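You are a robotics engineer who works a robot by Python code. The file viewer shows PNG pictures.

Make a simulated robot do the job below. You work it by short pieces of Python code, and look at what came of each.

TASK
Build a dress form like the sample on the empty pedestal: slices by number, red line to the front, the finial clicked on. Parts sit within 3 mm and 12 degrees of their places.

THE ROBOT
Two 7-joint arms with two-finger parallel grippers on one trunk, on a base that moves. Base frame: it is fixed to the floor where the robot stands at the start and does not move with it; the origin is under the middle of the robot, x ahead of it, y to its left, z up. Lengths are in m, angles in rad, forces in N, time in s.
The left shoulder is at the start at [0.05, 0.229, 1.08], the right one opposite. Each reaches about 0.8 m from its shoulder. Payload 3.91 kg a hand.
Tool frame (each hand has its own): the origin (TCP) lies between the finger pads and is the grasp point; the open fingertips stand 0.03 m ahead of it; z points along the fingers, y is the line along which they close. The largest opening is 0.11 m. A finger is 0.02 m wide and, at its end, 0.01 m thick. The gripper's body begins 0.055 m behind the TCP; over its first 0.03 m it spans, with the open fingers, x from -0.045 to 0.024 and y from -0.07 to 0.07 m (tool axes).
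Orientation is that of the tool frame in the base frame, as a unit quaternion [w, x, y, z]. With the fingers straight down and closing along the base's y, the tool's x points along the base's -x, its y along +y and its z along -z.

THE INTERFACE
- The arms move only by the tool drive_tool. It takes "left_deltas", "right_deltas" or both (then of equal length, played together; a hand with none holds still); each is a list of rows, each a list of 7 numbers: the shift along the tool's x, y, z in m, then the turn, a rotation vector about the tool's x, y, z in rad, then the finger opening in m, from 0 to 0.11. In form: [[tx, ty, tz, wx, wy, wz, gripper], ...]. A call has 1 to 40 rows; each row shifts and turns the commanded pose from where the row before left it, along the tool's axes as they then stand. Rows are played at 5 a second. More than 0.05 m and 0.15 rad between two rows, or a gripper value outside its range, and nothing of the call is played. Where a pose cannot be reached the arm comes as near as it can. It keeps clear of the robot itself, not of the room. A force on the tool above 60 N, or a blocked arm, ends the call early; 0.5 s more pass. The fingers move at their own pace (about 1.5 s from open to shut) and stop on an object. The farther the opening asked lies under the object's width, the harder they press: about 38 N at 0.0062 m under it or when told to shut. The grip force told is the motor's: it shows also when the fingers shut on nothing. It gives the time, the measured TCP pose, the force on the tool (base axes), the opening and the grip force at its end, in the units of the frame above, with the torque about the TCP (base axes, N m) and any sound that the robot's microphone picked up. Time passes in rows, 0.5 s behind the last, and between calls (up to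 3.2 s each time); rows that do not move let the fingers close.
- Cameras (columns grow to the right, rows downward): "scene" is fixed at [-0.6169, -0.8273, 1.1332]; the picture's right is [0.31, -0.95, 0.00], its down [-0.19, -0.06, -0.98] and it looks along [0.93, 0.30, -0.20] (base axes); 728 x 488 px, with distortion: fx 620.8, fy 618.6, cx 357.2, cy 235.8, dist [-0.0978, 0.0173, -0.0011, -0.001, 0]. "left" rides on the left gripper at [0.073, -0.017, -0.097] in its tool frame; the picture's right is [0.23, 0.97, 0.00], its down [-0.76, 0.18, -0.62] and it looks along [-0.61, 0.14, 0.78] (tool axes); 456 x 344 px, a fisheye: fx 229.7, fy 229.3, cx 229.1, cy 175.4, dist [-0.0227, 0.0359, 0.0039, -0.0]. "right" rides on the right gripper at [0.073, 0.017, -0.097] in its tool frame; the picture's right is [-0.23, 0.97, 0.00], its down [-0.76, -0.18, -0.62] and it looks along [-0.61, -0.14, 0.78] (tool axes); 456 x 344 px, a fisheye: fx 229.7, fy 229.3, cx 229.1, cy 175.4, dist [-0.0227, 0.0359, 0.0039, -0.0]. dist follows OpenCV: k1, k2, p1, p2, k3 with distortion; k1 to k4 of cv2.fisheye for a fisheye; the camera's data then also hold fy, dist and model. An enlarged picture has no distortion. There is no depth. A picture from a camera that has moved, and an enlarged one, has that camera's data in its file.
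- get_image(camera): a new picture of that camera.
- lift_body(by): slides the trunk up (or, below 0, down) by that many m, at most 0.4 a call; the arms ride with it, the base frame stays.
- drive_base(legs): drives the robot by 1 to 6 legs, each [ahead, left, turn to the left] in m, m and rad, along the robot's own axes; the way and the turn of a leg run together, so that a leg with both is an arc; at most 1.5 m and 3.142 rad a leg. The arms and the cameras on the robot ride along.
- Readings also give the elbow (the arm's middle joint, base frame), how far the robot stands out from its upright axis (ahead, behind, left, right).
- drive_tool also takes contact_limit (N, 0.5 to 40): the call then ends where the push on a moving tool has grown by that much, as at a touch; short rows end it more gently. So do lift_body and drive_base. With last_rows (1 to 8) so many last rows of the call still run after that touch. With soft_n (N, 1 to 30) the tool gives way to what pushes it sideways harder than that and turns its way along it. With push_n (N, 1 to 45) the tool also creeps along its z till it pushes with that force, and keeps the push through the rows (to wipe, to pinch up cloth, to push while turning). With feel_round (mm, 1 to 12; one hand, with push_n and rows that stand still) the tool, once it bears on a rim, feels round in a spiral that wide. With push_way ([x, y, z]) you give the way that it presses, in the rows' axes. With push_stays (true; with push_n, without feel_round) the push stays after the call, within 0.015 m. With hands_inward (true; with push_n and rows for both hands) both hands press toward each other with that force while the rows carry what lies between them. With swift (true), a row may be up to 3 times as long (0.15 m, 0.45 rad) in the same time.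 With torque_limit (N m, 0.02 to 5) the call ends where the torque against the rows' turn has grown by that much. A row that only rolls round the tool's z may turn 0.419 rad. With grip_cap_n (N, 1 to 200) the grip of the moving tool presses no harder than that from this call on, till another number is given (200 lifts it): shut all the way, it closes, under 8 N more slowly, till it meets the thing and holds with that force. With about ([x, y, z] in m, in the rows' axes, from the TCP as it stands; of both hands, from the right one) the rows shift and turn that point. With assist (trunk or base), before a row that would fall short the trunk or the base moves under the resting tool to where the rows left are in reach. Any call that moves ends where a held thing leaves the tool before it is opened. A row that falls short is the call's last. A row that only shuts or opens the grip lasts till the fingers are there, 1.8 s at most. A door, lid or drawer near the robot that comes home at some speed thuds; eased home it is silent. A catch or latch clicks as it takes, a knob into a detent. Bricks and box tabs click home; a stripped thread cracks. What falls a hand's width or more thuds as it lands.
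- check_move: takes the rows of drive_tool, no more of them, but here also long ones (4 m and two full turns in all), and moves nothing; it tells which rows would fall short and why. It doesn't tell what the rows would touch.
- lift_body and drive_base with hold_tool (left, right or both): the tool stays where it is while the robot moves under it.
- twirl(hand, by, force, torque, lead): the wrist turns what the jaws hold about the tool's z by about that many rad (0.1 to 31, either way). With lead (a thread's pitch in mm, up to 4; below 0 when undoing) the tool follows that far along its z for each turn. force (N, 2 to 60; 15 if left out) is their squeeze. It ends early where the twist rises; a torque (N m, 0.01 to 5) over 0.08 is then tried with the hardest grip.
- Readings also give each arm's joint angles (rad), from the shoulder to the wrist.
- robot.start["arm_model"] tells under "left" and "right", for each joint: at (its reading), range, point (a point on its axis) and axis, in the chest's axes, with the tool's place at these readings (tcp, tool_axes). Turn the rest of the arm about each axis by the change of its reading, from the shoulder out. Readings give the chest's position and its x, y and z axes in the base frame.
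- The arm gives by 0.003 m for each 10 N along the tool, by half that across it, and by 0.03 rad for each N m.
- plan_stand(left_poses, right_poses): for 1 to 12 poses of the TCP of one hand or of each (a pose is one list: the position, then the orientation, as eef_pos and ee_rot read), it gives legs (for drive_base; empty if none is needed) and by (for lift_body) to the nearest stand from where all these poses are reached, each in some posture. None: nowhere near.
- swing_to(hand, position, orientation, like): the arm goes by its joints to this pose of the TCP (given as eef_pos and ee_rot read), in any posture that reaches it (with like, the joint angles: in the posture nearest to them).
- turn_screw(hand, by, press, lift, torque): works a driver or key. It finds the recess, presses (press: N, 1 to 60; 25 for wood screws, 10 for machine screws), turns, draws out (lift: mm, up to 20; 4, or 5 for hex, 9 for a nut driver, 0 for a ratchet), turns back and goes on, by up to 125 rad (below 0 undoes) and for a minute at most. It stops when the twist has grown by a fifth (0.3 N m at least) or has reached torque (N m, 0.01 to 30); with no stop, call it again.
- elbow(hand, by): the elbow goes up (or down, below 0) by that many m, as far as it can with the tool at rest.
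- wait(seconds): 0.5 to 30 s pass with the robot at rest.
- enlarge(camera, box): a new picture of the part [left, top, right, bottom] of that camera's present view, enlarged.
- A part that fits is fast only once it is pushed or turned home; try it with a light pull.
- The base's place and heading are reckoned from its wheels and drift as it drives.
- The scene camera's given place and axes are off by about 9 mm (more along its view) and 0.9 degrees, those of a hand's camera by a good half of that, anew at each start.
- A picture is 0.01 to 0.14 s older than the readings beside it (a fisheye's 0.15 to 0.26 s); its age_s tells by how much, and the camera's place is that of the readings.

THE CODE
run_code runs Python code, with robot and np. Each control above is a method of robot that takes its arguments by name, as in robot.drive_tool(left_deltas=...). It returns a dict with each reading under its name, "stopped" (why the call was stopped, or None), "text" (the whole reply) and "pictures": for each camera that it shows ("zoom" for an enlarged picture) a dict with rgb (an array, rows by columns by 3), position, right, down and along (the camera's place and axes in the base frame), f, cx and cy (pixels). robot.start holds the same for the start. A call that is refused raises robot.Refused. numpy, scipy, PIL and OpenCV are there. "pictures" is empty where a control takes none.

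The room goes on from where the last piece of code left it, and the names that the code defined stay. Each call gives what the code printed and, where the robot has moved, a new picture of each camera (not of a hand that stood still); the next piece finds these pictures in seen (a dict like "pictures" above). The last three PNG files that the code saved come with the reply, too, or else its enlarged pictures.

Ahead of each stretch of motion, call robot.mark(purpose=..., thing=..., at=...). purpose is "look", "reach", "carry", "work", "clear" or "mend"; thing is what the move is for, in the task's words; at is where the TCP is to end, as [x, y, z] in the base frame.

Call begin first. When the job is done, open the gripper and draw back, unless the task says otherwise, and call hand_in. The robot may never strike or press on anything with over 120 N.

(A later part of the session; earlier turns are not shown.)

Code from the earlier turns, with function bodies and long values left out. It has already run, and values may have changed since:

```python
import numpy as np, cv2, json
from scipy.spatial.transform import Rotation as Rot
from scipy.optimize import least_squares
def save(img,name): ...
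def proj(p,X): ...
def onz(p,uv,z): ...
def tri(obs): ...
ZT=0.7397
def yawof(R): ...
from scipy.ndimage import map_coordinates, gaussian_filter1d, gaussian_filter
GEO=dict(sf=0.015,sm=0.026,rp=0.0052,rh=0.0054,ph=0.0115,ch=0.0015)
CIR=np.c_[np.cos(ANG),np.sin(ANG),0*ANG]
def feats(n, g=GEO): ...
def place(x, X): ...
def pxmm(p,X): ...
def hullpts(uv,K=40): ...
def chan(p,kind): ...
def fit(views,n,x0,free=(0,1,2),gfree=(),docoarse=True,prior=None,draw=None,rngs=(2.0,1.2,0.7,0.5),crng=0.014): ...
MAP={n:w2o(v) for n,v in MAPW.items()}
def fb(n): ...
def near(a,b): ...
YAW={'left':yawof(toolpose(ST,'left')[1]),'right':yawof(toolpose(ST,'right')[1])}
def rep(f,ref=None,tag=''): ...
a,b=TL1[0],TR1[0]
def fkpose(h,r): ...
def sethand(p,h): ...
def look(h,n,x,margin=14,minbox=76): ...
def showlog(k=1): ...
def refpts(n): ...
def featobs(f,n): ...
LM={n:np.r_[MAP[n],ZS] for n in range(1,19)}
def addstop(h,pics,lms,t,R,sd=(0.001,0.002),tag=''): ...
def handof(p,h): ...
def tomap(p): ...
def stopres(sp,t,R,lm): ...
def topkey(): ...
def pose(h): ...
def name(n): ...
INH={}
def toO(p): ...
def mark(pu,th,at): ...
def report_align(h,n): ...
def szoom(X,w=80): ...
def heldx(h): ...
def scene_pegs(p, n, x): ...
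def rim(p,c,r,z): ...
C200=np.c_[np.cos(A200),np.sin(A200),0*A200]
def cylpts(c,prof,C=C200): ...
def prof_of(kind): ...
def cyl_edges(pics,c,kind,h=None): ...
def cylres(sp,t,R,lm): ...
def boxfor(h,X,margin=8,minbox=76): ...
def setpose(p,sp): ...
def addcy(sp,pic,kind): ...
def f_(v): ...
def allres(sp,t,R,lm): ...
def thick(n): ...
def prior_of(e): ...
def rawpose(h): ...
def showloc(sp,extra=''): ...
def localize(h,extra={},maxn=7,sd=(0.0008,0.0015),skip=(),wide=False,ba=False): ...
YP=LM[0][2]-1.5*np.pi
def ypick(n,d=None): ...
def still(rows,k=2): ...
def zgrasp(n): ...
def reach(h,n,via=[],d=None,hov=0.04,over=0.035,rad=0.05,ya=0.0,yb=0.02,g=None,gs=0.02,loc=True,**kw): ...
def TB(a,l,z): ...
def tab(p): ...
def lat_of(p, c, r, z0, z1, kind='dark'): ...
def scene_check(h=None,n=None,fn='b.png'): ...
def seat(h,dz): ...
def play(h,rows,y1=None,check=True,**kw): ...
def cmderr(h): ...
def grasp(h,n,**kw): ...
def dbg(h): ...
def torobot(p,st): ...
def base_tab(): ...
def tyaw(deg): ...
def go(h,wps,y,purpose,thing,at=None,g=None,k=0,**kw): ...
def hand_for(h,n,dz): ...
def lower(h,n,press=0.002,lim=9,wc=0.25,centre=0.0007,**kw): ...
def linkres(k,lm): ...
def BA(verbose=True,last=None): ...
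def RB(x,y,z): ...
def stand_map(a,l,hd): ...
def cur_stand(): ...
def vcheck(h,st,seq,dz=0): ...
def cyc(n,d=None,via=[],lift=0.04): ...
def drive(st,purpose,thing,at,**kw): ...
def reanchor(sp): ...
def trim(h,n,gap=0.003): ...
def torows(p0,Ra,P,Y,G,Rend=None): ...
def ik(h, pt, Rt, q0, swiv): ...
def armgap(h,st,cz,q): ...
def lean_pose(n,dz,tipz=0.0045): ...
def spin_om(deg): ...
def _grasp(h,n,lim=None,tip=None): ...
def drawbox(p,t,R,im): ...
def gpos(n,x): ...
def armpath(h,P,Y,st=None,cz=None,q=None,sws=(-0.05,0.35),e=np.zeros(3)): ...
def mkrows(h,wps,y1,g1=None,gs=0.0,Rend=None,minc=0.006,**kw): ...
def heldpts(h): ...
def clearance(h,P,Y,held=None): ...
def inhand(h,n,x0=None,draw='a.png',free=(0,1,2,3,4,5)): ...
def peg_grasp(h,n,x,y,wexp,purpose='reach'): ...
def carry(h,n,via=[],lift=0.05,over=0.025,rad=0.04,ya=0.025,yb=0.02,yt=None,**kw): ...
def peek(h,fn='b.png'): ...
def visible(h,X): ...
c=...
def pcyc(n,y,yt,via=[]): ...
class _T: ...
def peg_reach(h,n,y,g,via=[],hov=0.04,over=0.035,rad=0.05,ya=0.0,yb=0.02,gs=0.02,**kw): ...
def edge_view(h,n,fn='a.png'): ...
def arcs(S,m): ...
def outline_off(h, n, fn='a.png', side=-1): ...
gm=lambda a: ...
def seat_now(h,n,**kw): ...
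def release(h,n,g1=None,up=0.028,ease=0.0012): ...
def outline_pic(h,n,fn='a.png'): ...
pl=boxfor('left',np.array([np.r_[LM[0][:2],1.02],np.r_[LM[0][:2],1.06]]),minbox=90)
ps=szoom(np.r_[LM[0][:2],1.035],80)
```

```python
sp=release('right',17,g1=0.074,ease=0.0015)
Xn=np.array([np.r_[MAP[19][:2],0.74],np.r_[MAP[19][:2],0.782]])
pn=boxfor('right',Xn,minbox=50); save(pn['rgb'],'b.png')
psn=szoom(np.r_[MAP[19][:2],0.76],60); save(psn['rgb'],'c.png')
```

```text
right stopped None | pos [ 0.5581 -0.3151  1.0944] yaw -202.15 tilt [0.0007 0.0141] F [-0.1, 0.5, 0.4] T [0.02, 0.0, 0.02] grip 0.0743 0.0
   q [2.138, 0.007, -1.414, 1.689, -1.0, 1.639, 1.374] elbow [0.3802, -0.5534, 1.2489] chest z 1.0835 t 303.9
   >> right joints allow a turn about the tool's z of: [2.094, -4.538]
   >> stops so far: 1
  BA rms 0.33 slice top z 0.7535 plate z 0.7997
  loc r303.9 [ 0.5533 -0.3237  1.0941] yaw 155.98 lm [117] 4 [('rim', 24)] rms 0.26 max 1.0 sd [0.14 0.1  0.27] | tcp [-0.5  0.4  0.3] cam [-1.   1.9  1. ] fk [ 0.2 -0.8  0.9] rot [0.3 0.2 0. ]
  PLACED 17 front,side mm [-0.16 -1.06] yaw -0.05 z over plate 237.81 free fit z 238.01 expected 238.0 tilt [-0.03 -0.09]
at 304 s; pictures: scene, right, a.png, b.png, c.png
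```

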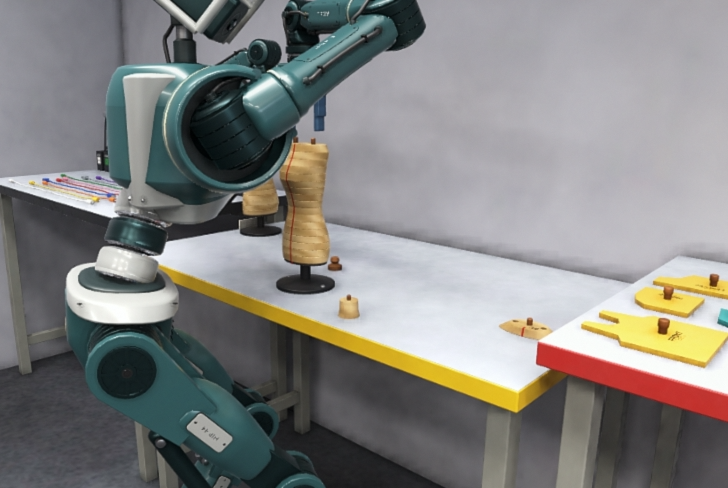

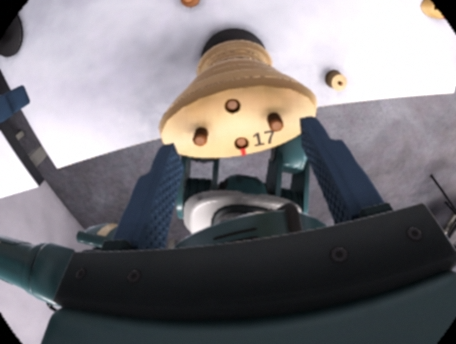

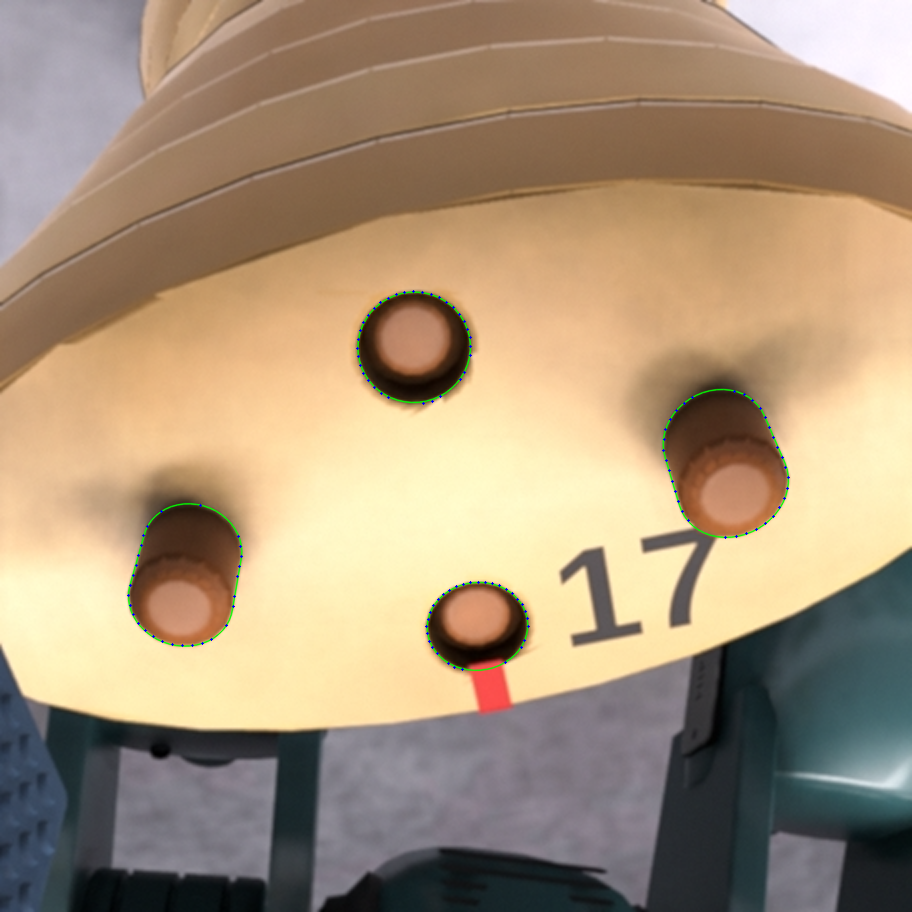

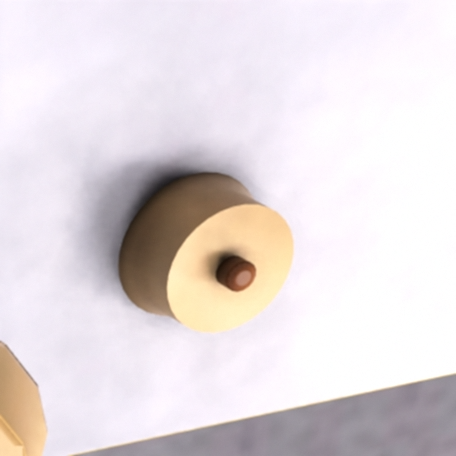

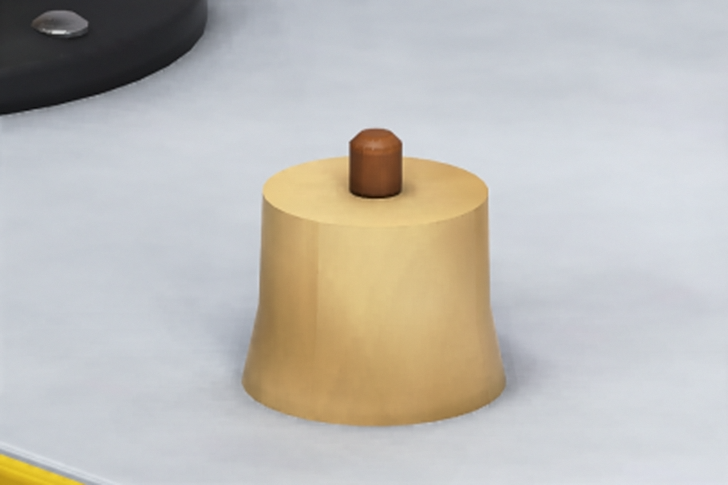

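```python
Xp=tri([pn,psn],[(243,277),(376,131)]); print(Xp)
Xp=np.array(Xp[0] if isinstance(Xp,tuple) else Xp)
for z in (0.7695,):
    print('peg base on z',onz(pn,(228,268),z))
def rect(p,c,z,half=0.03,res=0.0001):
    g=np.mgrid[-half:half:res,-half:half:res]; X=np.c_[g[1].ravel(),-g[0].ravel()]+c[:2]
    u=proj(p,np.c_[X,np.full(len(X),z)]).reshape(g[0].shape+(2,)).astype(np.float32)
    return cv2.remap(p['rgb'],u[...,0],u[...,1],cv2.INTER_CUBIC)
c=onz(pn,(230,268),0.7695)[0]; print(c,tab(c))
a=rect(pn,c,0.7695); b=rect(pn,c,ZT)
cv2.circle(a,(300,300),172,(0,255,0),1,cv2.LINE_AA); cv2.circle(b,(300,300),204,(0,255,0),1,cv2.LINE_AA)
save(np.hstack([a,b]),'a.png')
```

```text
Traceback (most recent call last):
  File "code118", line 1, in <module>
    Xp=tri([pn,psn],[(243,277),(376,131)]); print(Xp)
TypeError: tri() takes 1 positional argument but 2 were given
at 304 s; pictures: none, as the robot has not moved
```

```python
print(tri([(pn,(243,277)),(psn,(376,131))]))
def rect(p,c,z,half=0.03,res=0.0001):
    g=np.mgrid[-half:half:res,-half:half:res]; X=np.c_[g[1].ravel(),-g[0].ravel()]+c[:2]
    u=proj(p,np.c_[X,np.full(len(X),z)]).reshape(g[0].shape+(2,)).astype(np.float32)
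    return cv2.remap(p['rgb'],u[...,0],u[...,1],cv2.INTER_CUBIC)
c=onz(pn,(230,268),0.7695)[0]; print(c,tab(c))
a=rect(pn,c,0.7695); b=rect(pn,c,ZT)
cv2.circle(a,(300,300),172,(0,255,0),1,cv2.LINE_AA); cv2.circle(b,(300,300),204,(0,255,0),1,cv2.LINE_AA)
save(np.hstack([a,b]),'a.png')
```

```text
(array([ 0.41075261, -0.47242621,  0.77944115]), [np.float64(0.00034904364341756586), np.float64(0.00034904364341756803)])
[ 0.41032719 -0.47263791  0.7695    ] [ 0.56  -0.263]
at 304 s; pictures: a.png
```

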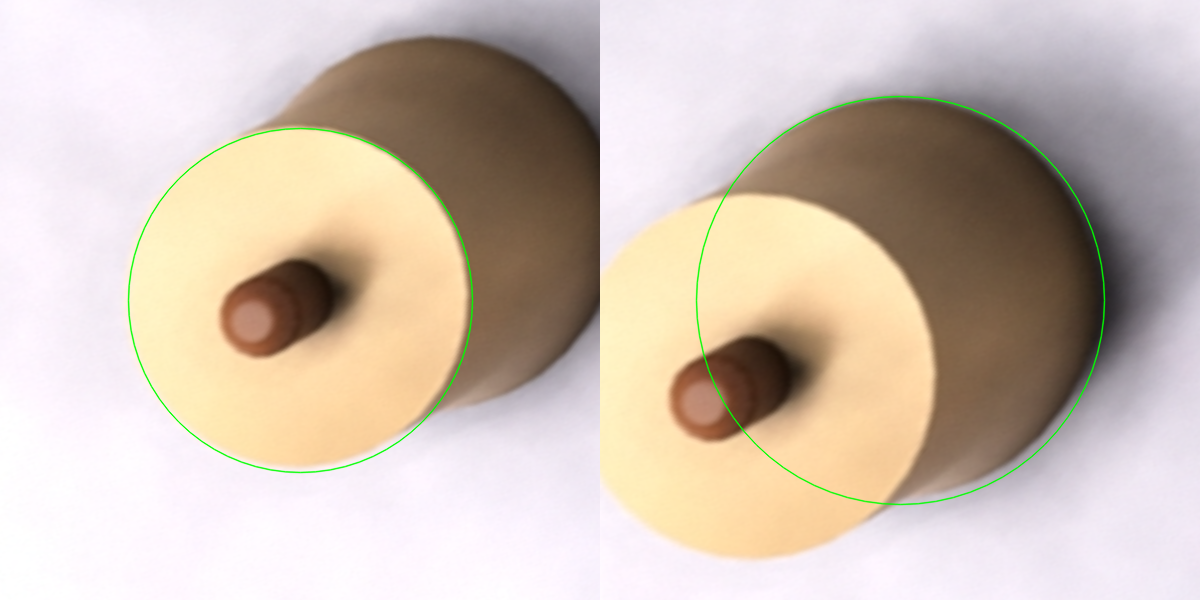

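```python
LM19=np.array([0.4098,-0.4723,LM[0][2],0.7695])
y18=ypick(18)-np.pi/2
hv=peg_reach('right',18,y18,0.034,via=[TB(0.655,-0.21,1.095)],gs=0.06,over=0.04)
sp=localize('right',ba=True)
print('hover error',np.round((pose('right')[0]-hv)*1e3,1),np.degrees(near(yawof(pose('right')[1]),y18)-y18))
f=fit([look('right',18,LM[18])],18,LM[18],free=(0,1,2,3),gfree=('rp','ph','ch'),docoarse=False,draw='a.png'); print(f['x'],f['g'],f['mad'])
```

```text
gaps: stack 15 sample 459 mm; arm [0.173 0.522]
rows 18
right stopped None | pos [ 0.4552 -0.7867  0.8229] yaw -200.51 tilt [-0.0007 -0.0039] F [-0.4, -0.3, 0.2] T [-0.02, 0.0, 0.0] grip 0.0345 0.1
   q [1.538, 0.885, -1.735, 1.408, -1.562, 1.382, 0.12] elbow [0.1749, -0.7004, 1.0691] chest z 1.0814 t 308.0
   >> right joints allow a turn about the tool's z of: [2.793, -2.967]
   >> stops so far: 1
  BA rms 0.33 slice top z 0.7535 plate z 0.7997
  loc r308.0 [ 0.4331 -0.7912  0.8241] yaw 157.61 lm [18] 3 [] rms 0.67 max 1.4 sd [0.18 0.14 0.36] | tcp [ 1.6 -0.1 -1.2] cam [0.1 2.4 2.6] fk [1.4 0.4 0.5] rot [ 0.2 -0.1 -0.1]
hover error [-1.5 -1.3 -1. ] 0.04841145424264547
[ 0.43483248 -0.78998426  2.74874717  0.75408532  0.          0.        ] {'sf': 0.015, 'sm': 0.026, 'rp': np.float64(0.004924279269918458), 'rh': 0.00517, 'ph': np.float64(0.011621548355767574), 'ch': np.float64(0.001394531661465912)} 0.024504406758261627
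at 308 s; pictures: scene, right, a.png
```

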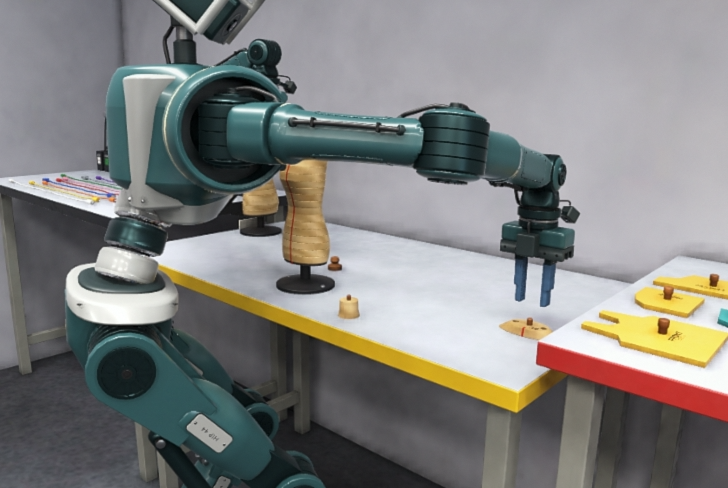

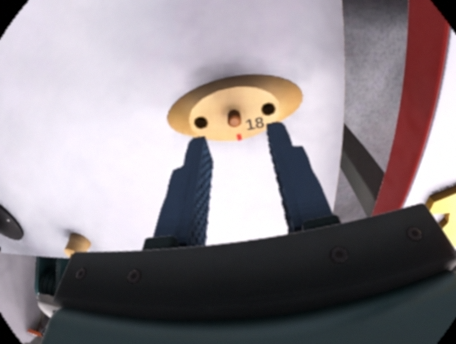

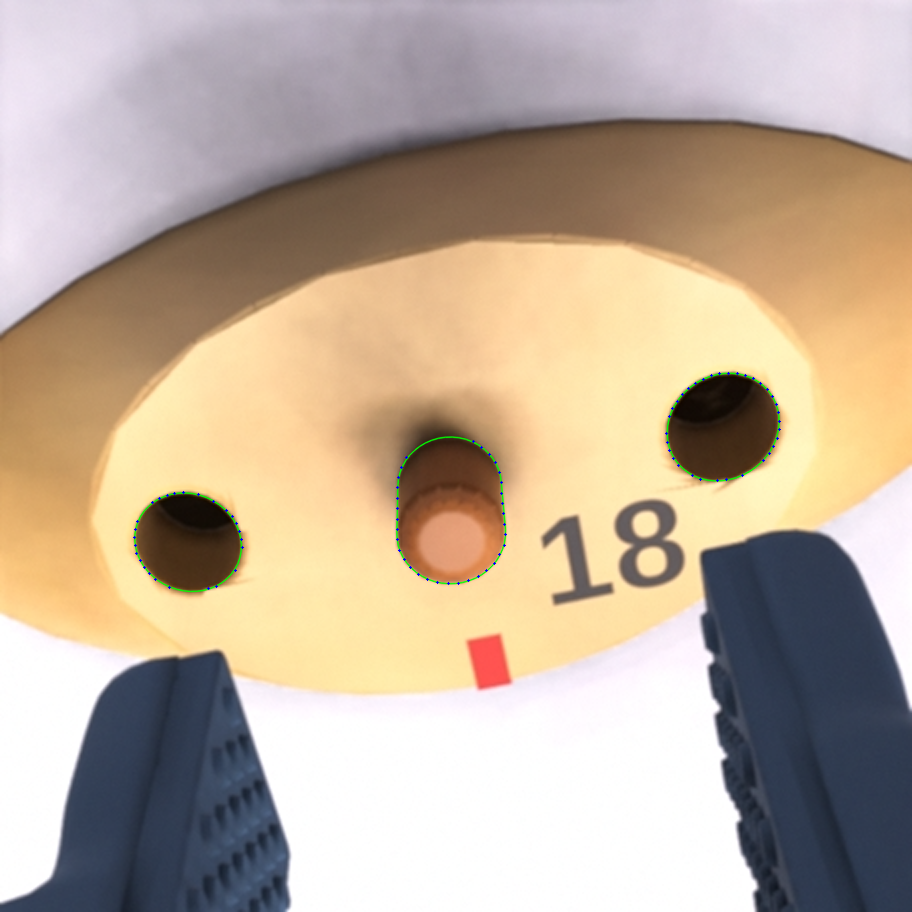

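```python
y18=near(LM[18][2],YAW['right']); print(np.degrees(y18))
peg_grasp('right',18,LM[18],y18,0.0085)
```

```text
-202.4848813286374
  gaps: stack 363 sample 857 mm; arm [0.248 0.76 ]
right stopped None | pos [ 0.4566 -0.7836  0.786 ] yaw -200.51 tilt [-0.0007 -0.0039] F [0.3, -0.5, -0.1] T [-0.01, -0.01, -0.01] grip 0.008 37.8
   q [1.466, 0.859, -1.749, 1.379, -1.592, 1.309, 0.126] elbow [0.1769, -0.6976, 1.0549] chest z 1.0814 t 310.6
   >> right joints allow a turn about the tool's z of: [2.793, -3.142]
   >> stops so far: 1
  in hand 18 [-2.000e-02 -5.000e-02  3.192e+01] turn 0.26 tilt deg [1.44 0.27] n 83 mad 0.042
  width 0.008 expected 0.0085
at 311 s; pictures: scene, right, a.png
```

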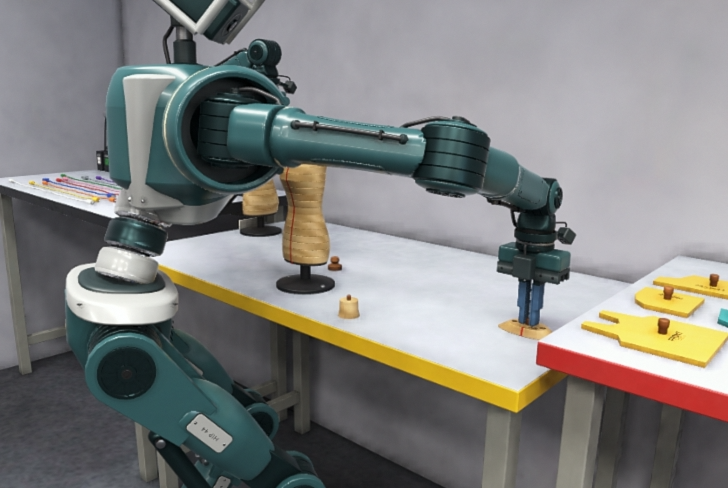

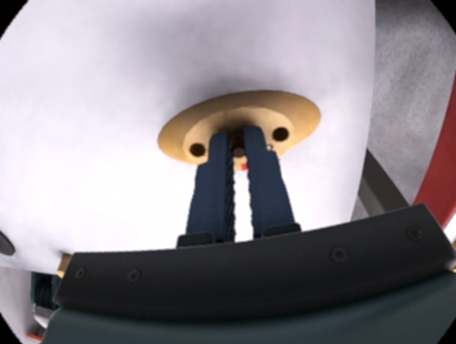

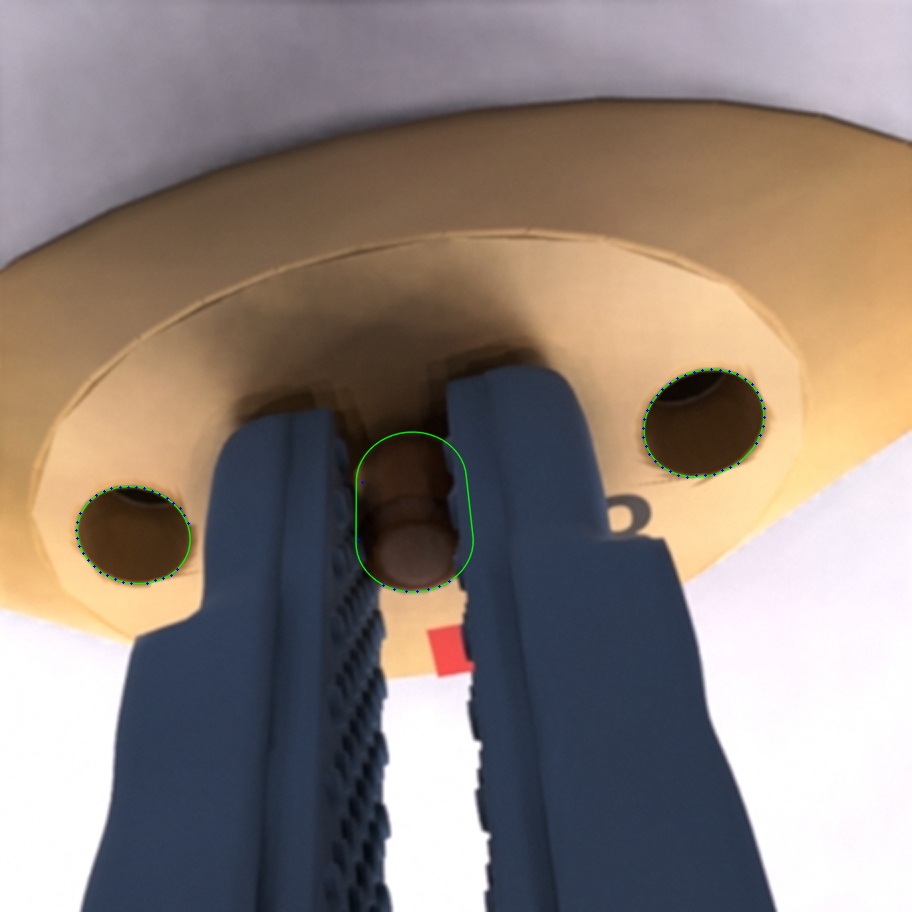

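```python
_inhand0=inhand
def inhand(h,n,x0=None,draw='a.png',free=None):
    return _inhand0(h,n,x0,draw,free if free is not None else ((0,1,2,3,4) if n==18 else (0,1,2,3,4,5)))
f=inhand('right',18,np.r_[LM[18],0,0])
d,e=carry('right',18,via=[TB(0.655,-0.25,1.127)],lift=0.05,yt=YP-np.pi/2,rad=0.05)
outline_pic('right',18)
ps=szoom(np.r_[LM[0][:2],1.05],80); save(ps['rgb'],'b.png')
pl=boxfor('left',np.array([np.r_[LM[0][:2],1.035],np.r_[LM[0][:2],1.07]]),minbox=90); save(pl['rgb'],'c.png')
```

```text
in hand 18 [ 2.000e-02 -2.000e-02  3.191e+01] turn 0.38 tilt deg [-0.19  0.47] n 78 mad 0.049
  gaps: stack 26 sample 463 mm; arm [0.175 0.521]
rows 20
right stopped None | pos [ 0.5592 -0.3154  1.1023] yaw -201.56 tilt [-0.0079  0.0015] F [0.5, 0.4, -0.2] T [0.03, 0.0, 0.01] grip 0.008 38.1
   q [2.22, 0.009, -1.473, 1.658, -0.918, 1.607, 1.307] elbow [0.368, -0.542, 1.2723] chest z 1.0811 t 315.1
   >> right joints allow a turn about the tool's z of: [2.094, -4.538]
   >> stops so far: 1
  loc r315.1 [ 0.5536 -0.3245  1.102 ] yaw 156.56 lm [] 0 [('rim', 26)] rms 0.36 max 1.3 sd [0.47 0.54 0.69] | tcp [0.2 0.9 0.3] cam [1.2 2.4 0.7] fk [ 0.1  0.3 -0.6] rot [ 1.1 -0.5 -0. ]
  in hand 18 [ 0.2  -0.11 31.52] turn -0.27 tilt deg [-0.2  -0.53] n 70 mad 0.048
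  ALIGN front,side,height mm [-1.09  1.45 18.95] rot deg [1.03 0.29 0.76]
at 315 s; pictures: scene, right, a.png, b.png, c.png
```

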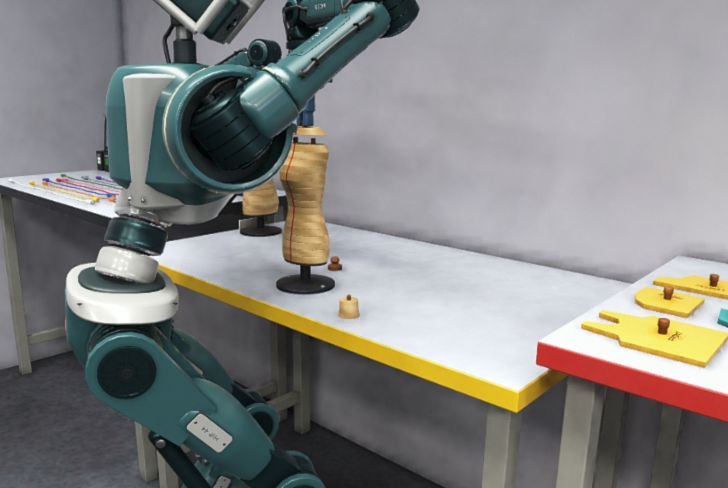

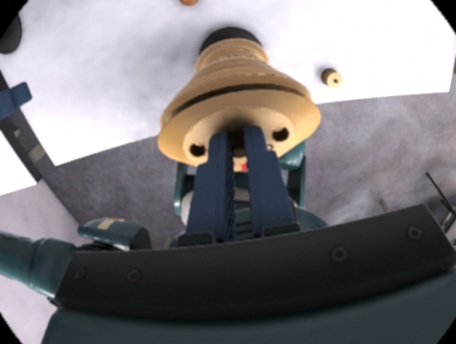

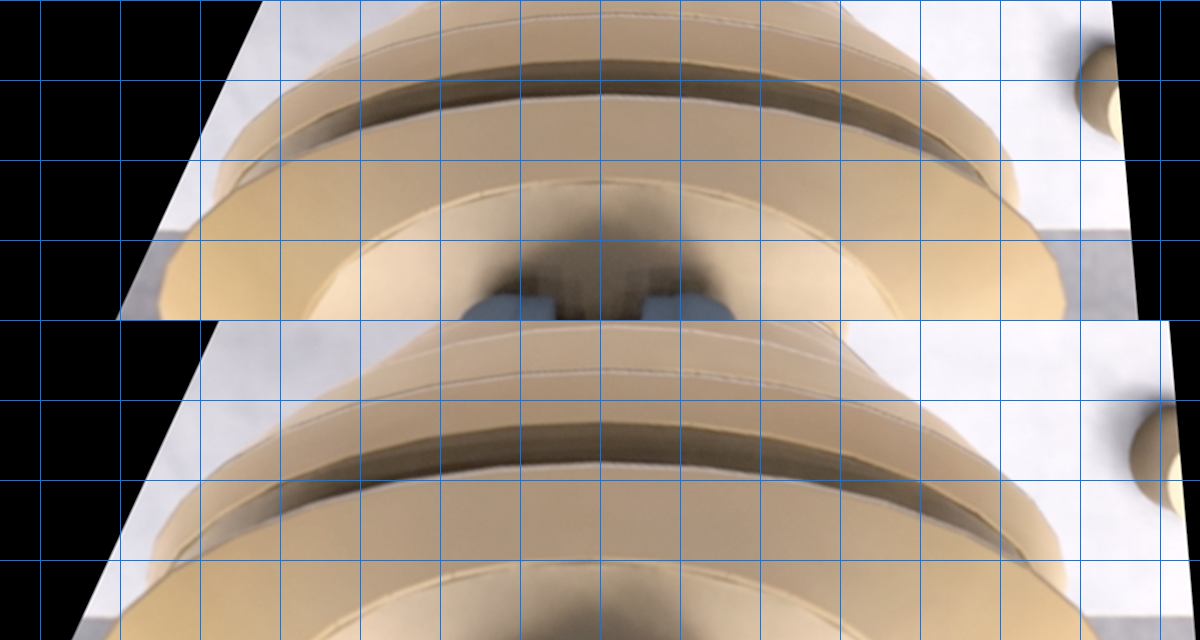

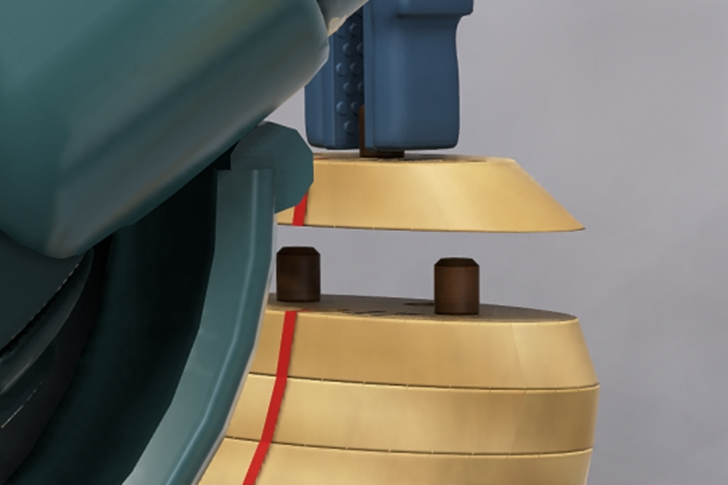

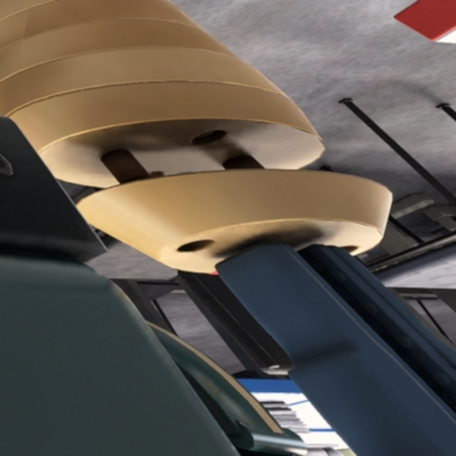

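```python
def inhand(h,n,x0=None,draw='a.png',free=None):
    return _inhand0(h,n,x0,draw,free if free is not None else ((0,1,2,3) if n==18 else (0,1,2,3,4,5)))
ts,Rs=INH['right']; upv=Rs[:,2].copy(); want=np.array([np.radians(-0.2),0.0,-1.]); want/=np.linalg.norm(want)
INH['right']=(ts,Rot.from_rotvec(np.cross(upv,want)).as_matrix()@Rs)
f=inhand('right',18); report_align('right',18); cmderr('right')
d,e=seat_now('right',18,press=0.0015)
ps=szoom(np.r_[LM[0][:2],1.05],80); save(ps['rgb'],'b.png')
```

```text
in hand 18 [ 0.16 -0.05 31.59] turn 0.05 tilt deg [-0.2 -0. ] n 63 mad 0.053
  ALIGN front,side,height mm [-1.05  1.38 18.87] rot deg [0.51 0.29 0.43]
  actual-cmd mm [2.  1.5 0.7] mrad [-2.6 -0.7  2.9]
right stopped None | pos [ 0.559  -0.3142  1.0838] yaw -202.15 tilt [-0.0027 -0.0035] F [0.2, -0.7, 4.3] T [0.01, 0.02, 0.01] grip 0.008 38.2
   q [2.194, 0.01, -1.496, 1.702, -0.941, 1.562, 1.333] elbow [0.3702, -0.5447, 1.2647] chest z 1.0812 t 317.3
   >> right joints allow a turn about the tool's z of: [2.094, -4.538]
   >> stops so far: 1
  loc r317.3 [ 0.5531 -0.3227  1.0834] yaw 156.05 lm [] 0 [('rim', 27)] rms 0.33 max 1.1 sd [0.44 0.5  0.68] | tcp [0.6 0.3 0.4] cam [-0.8  2.7  1.7] fk [-0.4  0.3 -1.3] rot [ 1.   0.3 -0. ]
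  in hand 18 [ 0.1  -0.08 31.89] turn 0.13 tilt deg [-0.2 -0. ] n 71 mad 0.045
  ALIGN front,side,height mm [ 0.45 -0.39 -0.03] rot deg [ 0.17  0.06 -0.16]
at 317 s; pictures: scene, right, a.png, b.png
```

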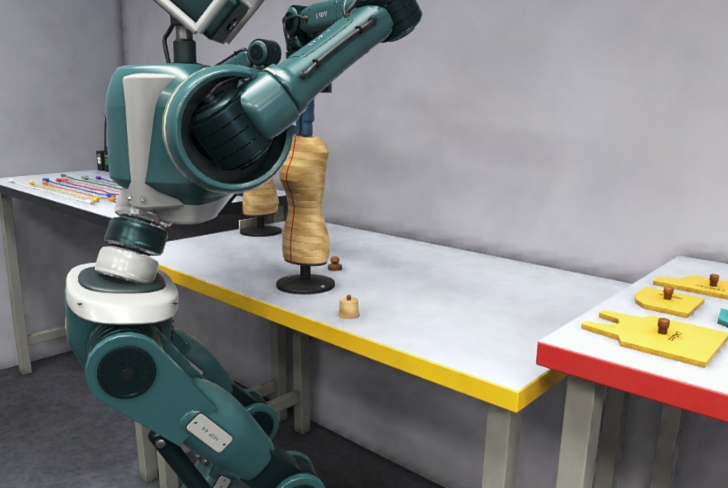

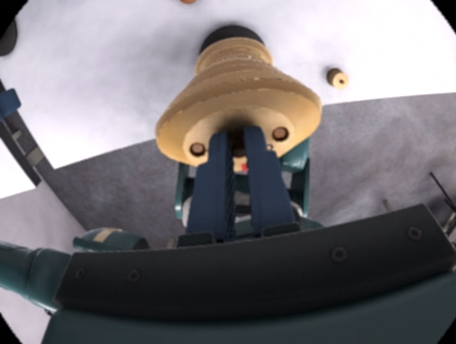

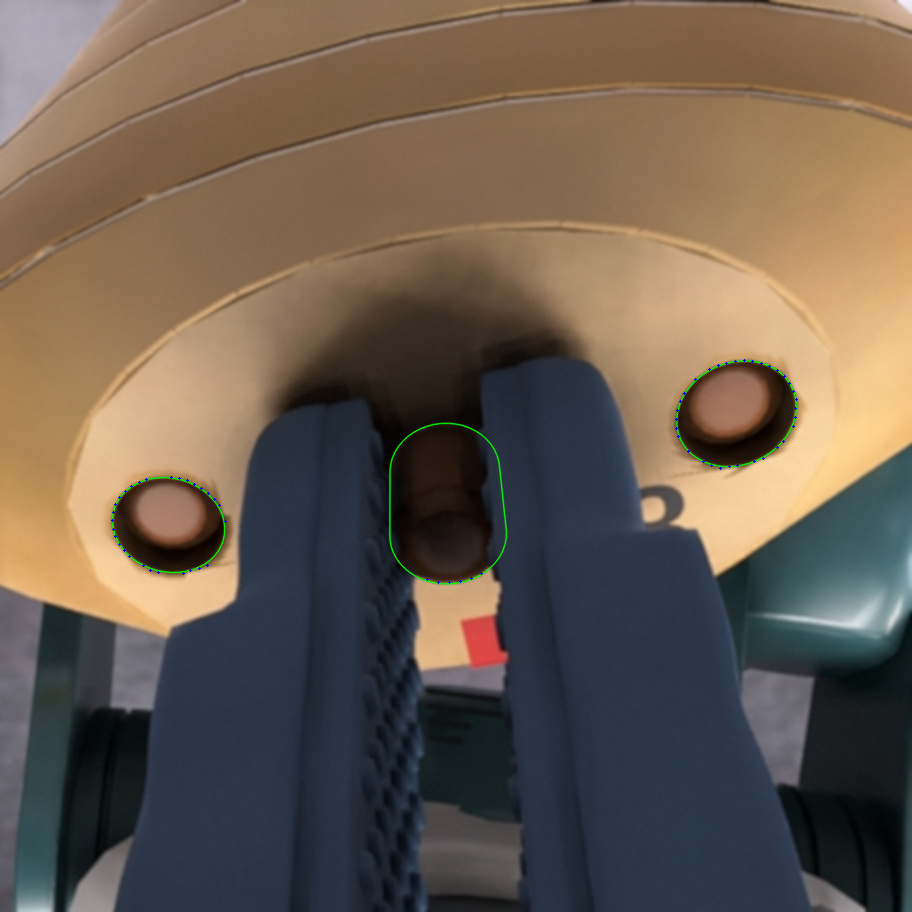

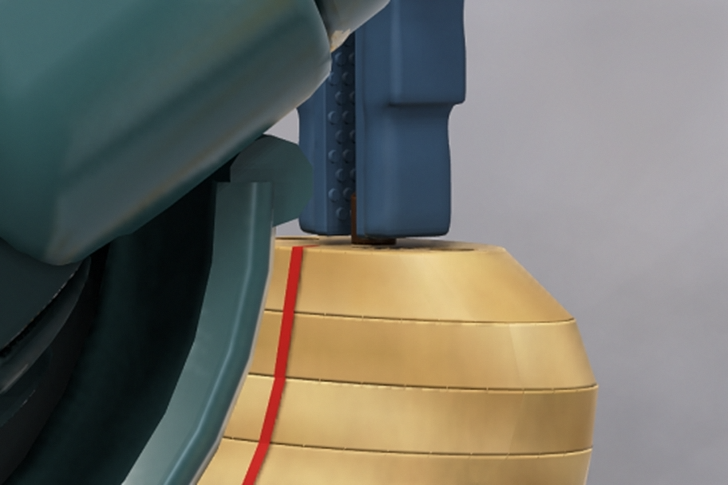

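```python
sp=release('right',18,g1=0.028,ease=0.0008)
ps=szoom(np.r_[LM[0][:2],1.06],80); save(ps['rgb'],'b.png')
pl=boxfor('left',np.array([np.r_[LM[0][:2],1.04],np.r_[LM[0][:2],1.09]]),minbox=70); save(pl['rgb'],'c.png')
```

```text
right stopped None | pos [ 0.5604 -0.3143  1.111 ] yaw -202.15 tilt [-0.0027 -0.0035] F [0.4, -0.3, 0.6] T [-0.02, 0.03, 0.01] grip 0.0285 0.0
   q [2.225, 0.009, -1.463, 1.639, -0.906, 1.623, 1.307] elbow [0.3674, -0.5457, 1.2737] chest z 1.0811 t 319.7
   >> right joints allow a turn about the tool's z of: [2.094, -4.538]
   >> stops so far: 1
  BA rms 0.33 slice top z 0.7535 plate z 0.7997
  loc r319.7 [ 0.5541 -0.3238  1.1101] yaw 156.0 lm [118] 3 [('rim', 30)] rms 0.29 max 0.9 sd [0.16 0.11 0.3 ] | tcp [1.  1.2 0.9] cam [-1.6  2.7  2.7] fk [-0.1 -0.5 -1.5] rot [ 0.6  0.1 -0.1]
  PLACED 18 front,side mm [ 0.3 -1.2] yaw -0.33 z over plate 251.88 free fit z 252.06 expected 252.0 tilt [-0.01 -0.37]
at 320 s; pictures: scene, right, a.png, b.png, c.png
```

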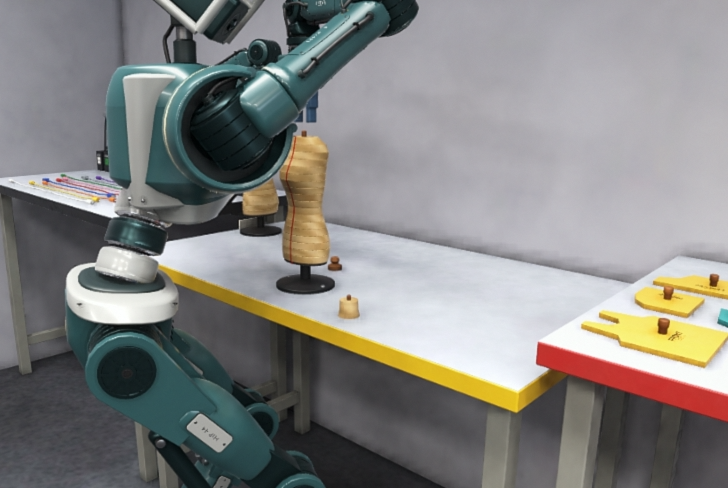

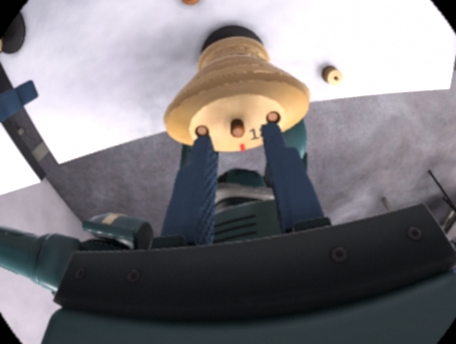

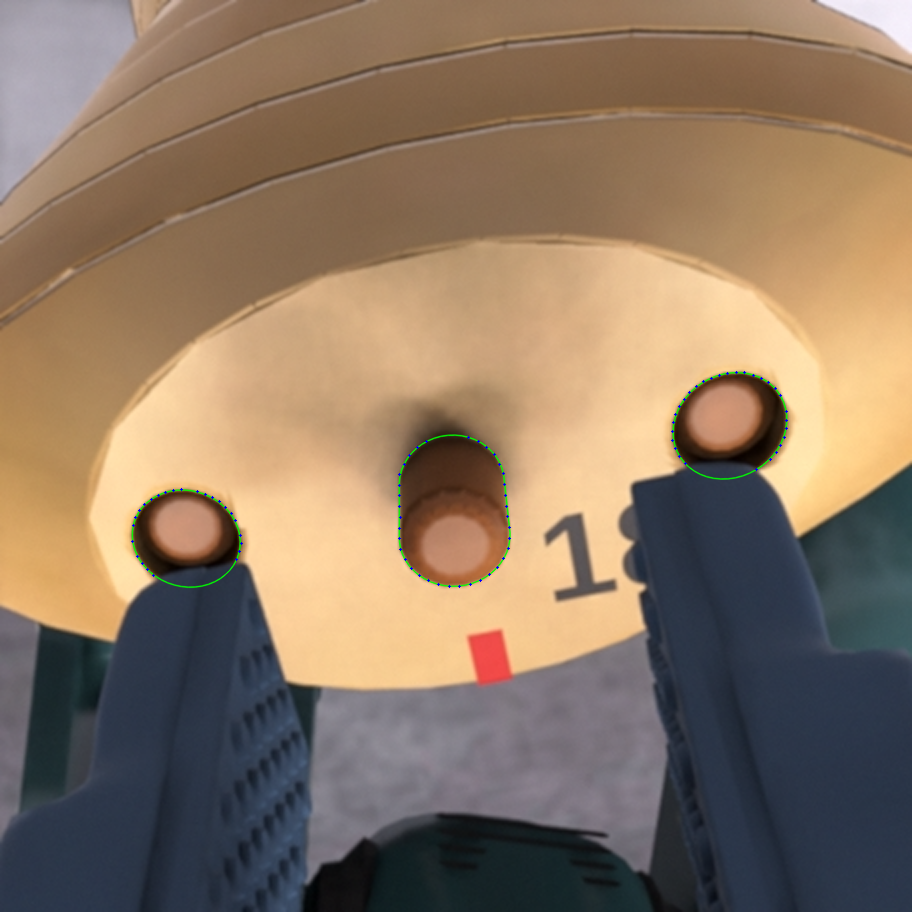

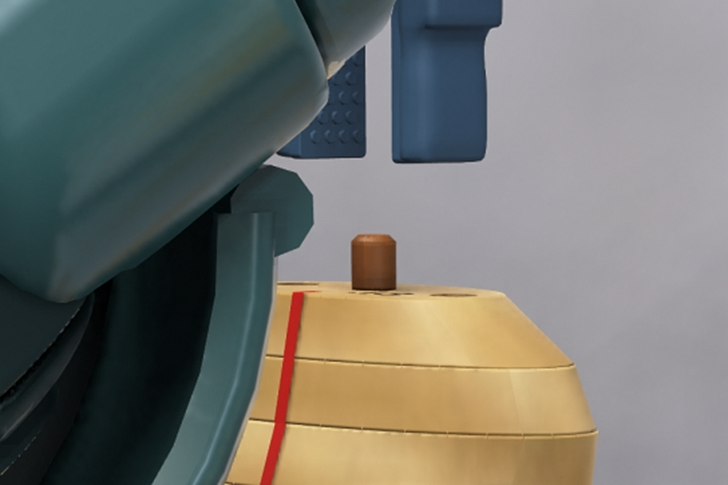

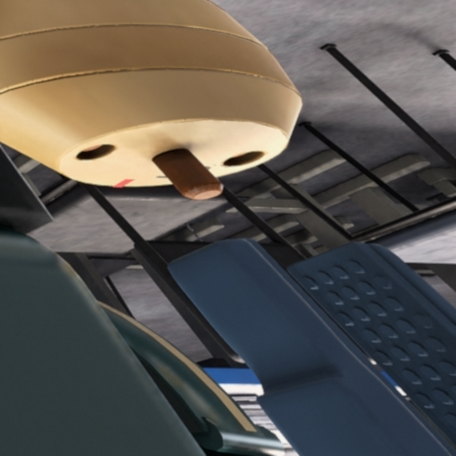

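```python
NK=dict(rt=0.0171,rb=0.020,H=0.030,rp=0.004,ph=0.010,ch=0.002)
_feats0=feats
def feats(n,g=GEO):
    if n==19: return [('p',np.vstack([CIR*NK['rp'],CIR*NK['rp']+[0,0,NK['ph']-NK['ch']],CIR*(NK['rp']-NK['ch'])+[0,0,NK['ph']]]))]
    return _feats0(n,g)
LM[19]=LM19.copy()
yN=YP-np.pi/2
atN=np.r_[LM[19][:2],0.7695-0.014+0.03]
r=go('right',[TB(0.60,-0.17,1.112),TB(0.56,-0.263,1.06),atN+[0,0,0.045]],yN,'reach','neck',at=atN,g=0.056,k=2,rad=0.07,gs=0.04,yb=0.02)
pn=boxfor('right',np.array([np.r_[LM[19][:2],0.735],np.r_[LM[19][:2],0.785]]),minbox=80); save(pn['rgb'],'a.png')
```

```text
gaps: stack 17 sample 465 mm; arm [0.106 0.529]
rows 14
right stopped None | pos [ 0.4217 -0.4681  0.8297] yaw -202.15 tilt [-0.0004 -0.002 ] F [-0.1, -1.0, -0.6] T [0.0, 0.03, -0.02] grip 0.0565 0.0
   q [1.658, 0.681, -1.918, 2.384, -1.738, 1.321, 1.337] elbow [0.2367, -0.6914, 1.0983] chest z 1.082 t 323.0
   >> right joints allow a turn about the tool's z of: [1.745, -4.363]
   >> stops so far: 1
at 323 s; pictures: scene, right, a.png
```

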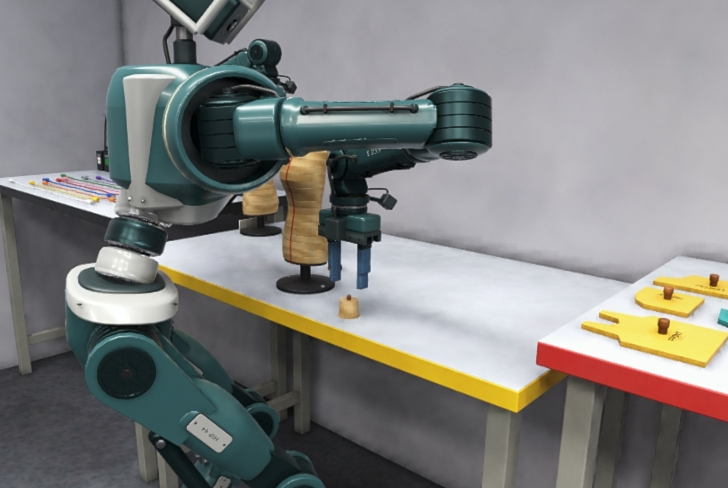

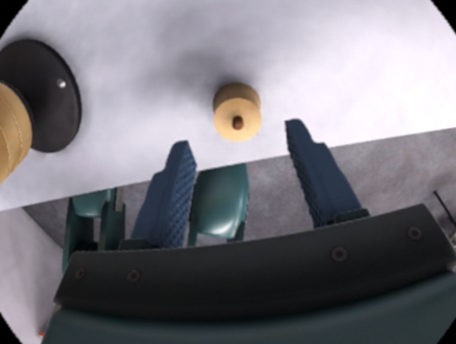

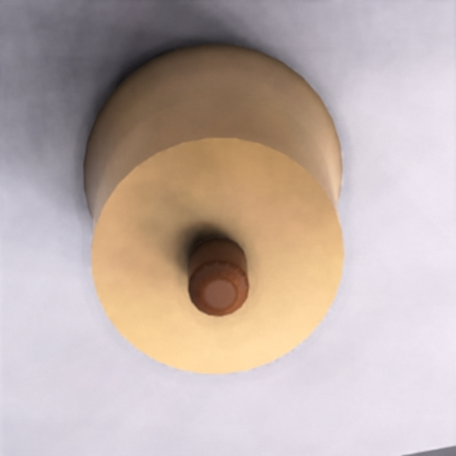

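```python
sp=localize('right')
def cedges(p,P,nn,rng,thr=7,mode='rgb'):
    t=np.arange(-rng-3,rng+3.01,0.5); Q=P[:,None]+nn[:,None]*t[None,:,None]; im=p['rgb'].astype(float)
    if mode=='rgb': chs=[im[...,k] for k in range(3)]
    elif mode=='hue': chs=[255*(im[...,0]-im[...,2])/(im[...,0]+im[...,2]+20)]
    V=np.stack([map_coordinates(c,[Q[...,1],Q[...,0]],order=1,mode='nearest') for c in chs],-1)
    Bl=map_coordinates(chan(p,'blue'),[Q[...,1],Q[...,0]],order=1,mode='nearest').max(1)
    D=np.linalg.norm(gaussian_filter1d(V,2,axis=1,order=1),axis=-1); W=D*np.exp(-0.5*(t/(rng*1.2))**2); W[:,:6]=0;W[:,-6:]=0
    j=np.clip(W.argmax(1),6,len(t)-7); ii=np.arange(len(P)); a,b,c=D[ii,j-1],D[ii,j],D[ii,j+1]; off=np.clip(0.5*(a-c)/np.minimum(a-2*b+c,-1e-6),-1,1)
    h,w=p['rgb'].shape[:2]
    ok=(np.linalg.norm(V[ii,j+6]-V[ii,j-6],axis=-1)>thr)&(Bl<0.4)&(b>=a)&(b>=c)&(P[:,0]>4)&(P[:,1]>4)&(P[:,0]<w-5)&(P[:,1]<h-5)
    return P+nn*(t[j]+off*0.5)[:,None],ok
def rev_parts(kind,g):
    # convex pieces of a turned part, nearest to the camera first; origin as in place()
    c=lambda r,z: C200*r+[0,0,z]
    if kind=='neck': return [np.vstack([c(g['rp'],0),c(g['rp'],g['ph']-g['ch']),c(g['rp']-g['ch'],g['ph'])]),c(g['rt'],0),c(g['rb'],-g['H'])]
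    if kind=='fin': return [c(g['rt'],g['zt']),c(g['rk'],g['zk']),c(g['rb'],g['hb']),c(g['rb'],0)]
def rfit(ps,kind,g0,x0,free=(0,1),gfree=(),use=None,rngs=(3,2,1.2,0.7,0.5),draw='a.png',prior=None,thr=12):
    x=np.r_[x0,np.zeros(6-len(x0))].astype(float); g=dict(g0); free=list(free); xp=x.copy()
    for rg in rngs:
        obs=[]
        for p in ps:
            PS=[place(x,X) for X in rev_parts(kind,g)]; HS=[cv2.convexHull(proj(p,X).astype(np.float32)) for X in PS]
            for i,X in enumerate(PS):
                if use is not None and i not in use: continue
                P,nn,H=hullpts(proj(p,X),60); sc_=pxmm(p,X.mean(0)); E,ok=cedges(p,P,nn,max(rg*sc_,1.5),thr)
                for j in range(i): ok&=np.array([cv2.pointPolygonTest(HS[j],(float(a),float(b)),True)<-(0.6+0.5*rg)*sc_ for a,b in P])
                if i==len(PS)-1:   # the lowest rim: only its near arc
                    v=proj(p,X.mean(0)[None])[0]-proj(p,PS[i-1].mean(0)[None])[0]; ok&=nn@(v/np.linalg.norm(v))>0.15
                if ok.sum()>4: obs.append((p,i,E[ok],nn[ok],sc_))
        def rs(v):
            xx=x.copy(); xx[free]=v[:len(free)]; gg=dict(g); gg.update(zip(gfree,v[len(free):])); FS=rev_parts(kind,gg)
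            r=[((E*nn).sum(1)-(proj(p,place(xx,FS[i]))@nn.T).max(0))/sc_ for p,i,E,nn,sc_ in obs]
            if prior: r.append([(xx[i]-xp[i])/sd*0.3 for i,sd in prior.items()])
            return np.concatenate(r)
        so=least_squares(rs,np.r_[x[free],[g[k] for k in gfree]],loss='cauchy',f_scale=0.15 if rg<1 else 0.4,x_scale=[0.001 if i in(0,1,3) else 0.03 for i in free]+[0.001]*len(gfree))
        x[free]=so.x[:len(free)]; g.update(zip(gfree,so.x[len(free):]))
    if draw:
        ims=[]
        for p in ps:
            k_=2 if len(ps)==1 else 1; im=cv2.resize(p['rgb'],None,fx=k_,fy=k_,interpolation=cv2.INTER_CUBIC); o=(k_-1)/2
            for X in rev_parts(kind,g):
                H=cv2.convexHull((proj(p,place(x,X))*k_+o).astype(np.float32)); cv2.polylines(im,[np.round(H*16).astype(np.int32)],True,(0,255,0),1,cv2.LINE_AA,4)
            for q,i,E,nn,_ in obs:
                if q is p:
                    for e in E: cv2.circle(im,tuple(int(round(a*k_+o)) for a in e),1,(0,0,255),-1)
            ims.append(im)
        hh=max(a.shape[0] for a in ims); save(np.hstack([np.pad(a,((0,hh-a.shape[0]),(0,0),(0,0))) for a in ims]),draw)
    return dict(x=x,g=g,n=len(so.fun),mad=float(np.median(np.abs(so.fun))))
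pn=boxfor('right',np.array([np.r_[LM[19][:2],0.735],np.r_[LM[19][:2],0.785]]),minbox=80)
f=rfit([pn],'neck',NK,LM[19],free=(0,1),gfree=('rt','rb','H','rp','ph','ch')); print(np.round(f['x'],4),{k:round(v*1e3,2) for k,v in f['g'].items()},f['n'],f['mad'])
print('hover error',np.round((pose('right')[0][:2]-f['x'][:2])*1e3,1),pose('right')[0])
```

```text
loc r323.0 [ 0.4094 -0.4709  0.8294] yaw 156.01 lm [] 0 [('rim', 51)] rms 0.34 max 1.4 sd [0.28 0.36 0.5 ] | tcp [ 2.2 -0.9  0.3] cam [0.6 2.2 2.6] fk [ 0.8 -0.6  0.6] rot [ 0.9 -0.6 -0.4]
[ 0.4102 -0.4718  2.7248  0.7695  0.      0.    ] {'rt': np.float64(16.98), 'rb': np.float64(19.96), 'H': np.float64(30.03), 'rp': np.float64(3.96), 'ph': np.float64(12.62), 'ch': np.float64(5.22)} 117 0.021250589728756555
hover error [-0.8  0.9] [ 0.40935842 -0.47092197  0.8293553 ]
at 323 s; pictures: a.png
```

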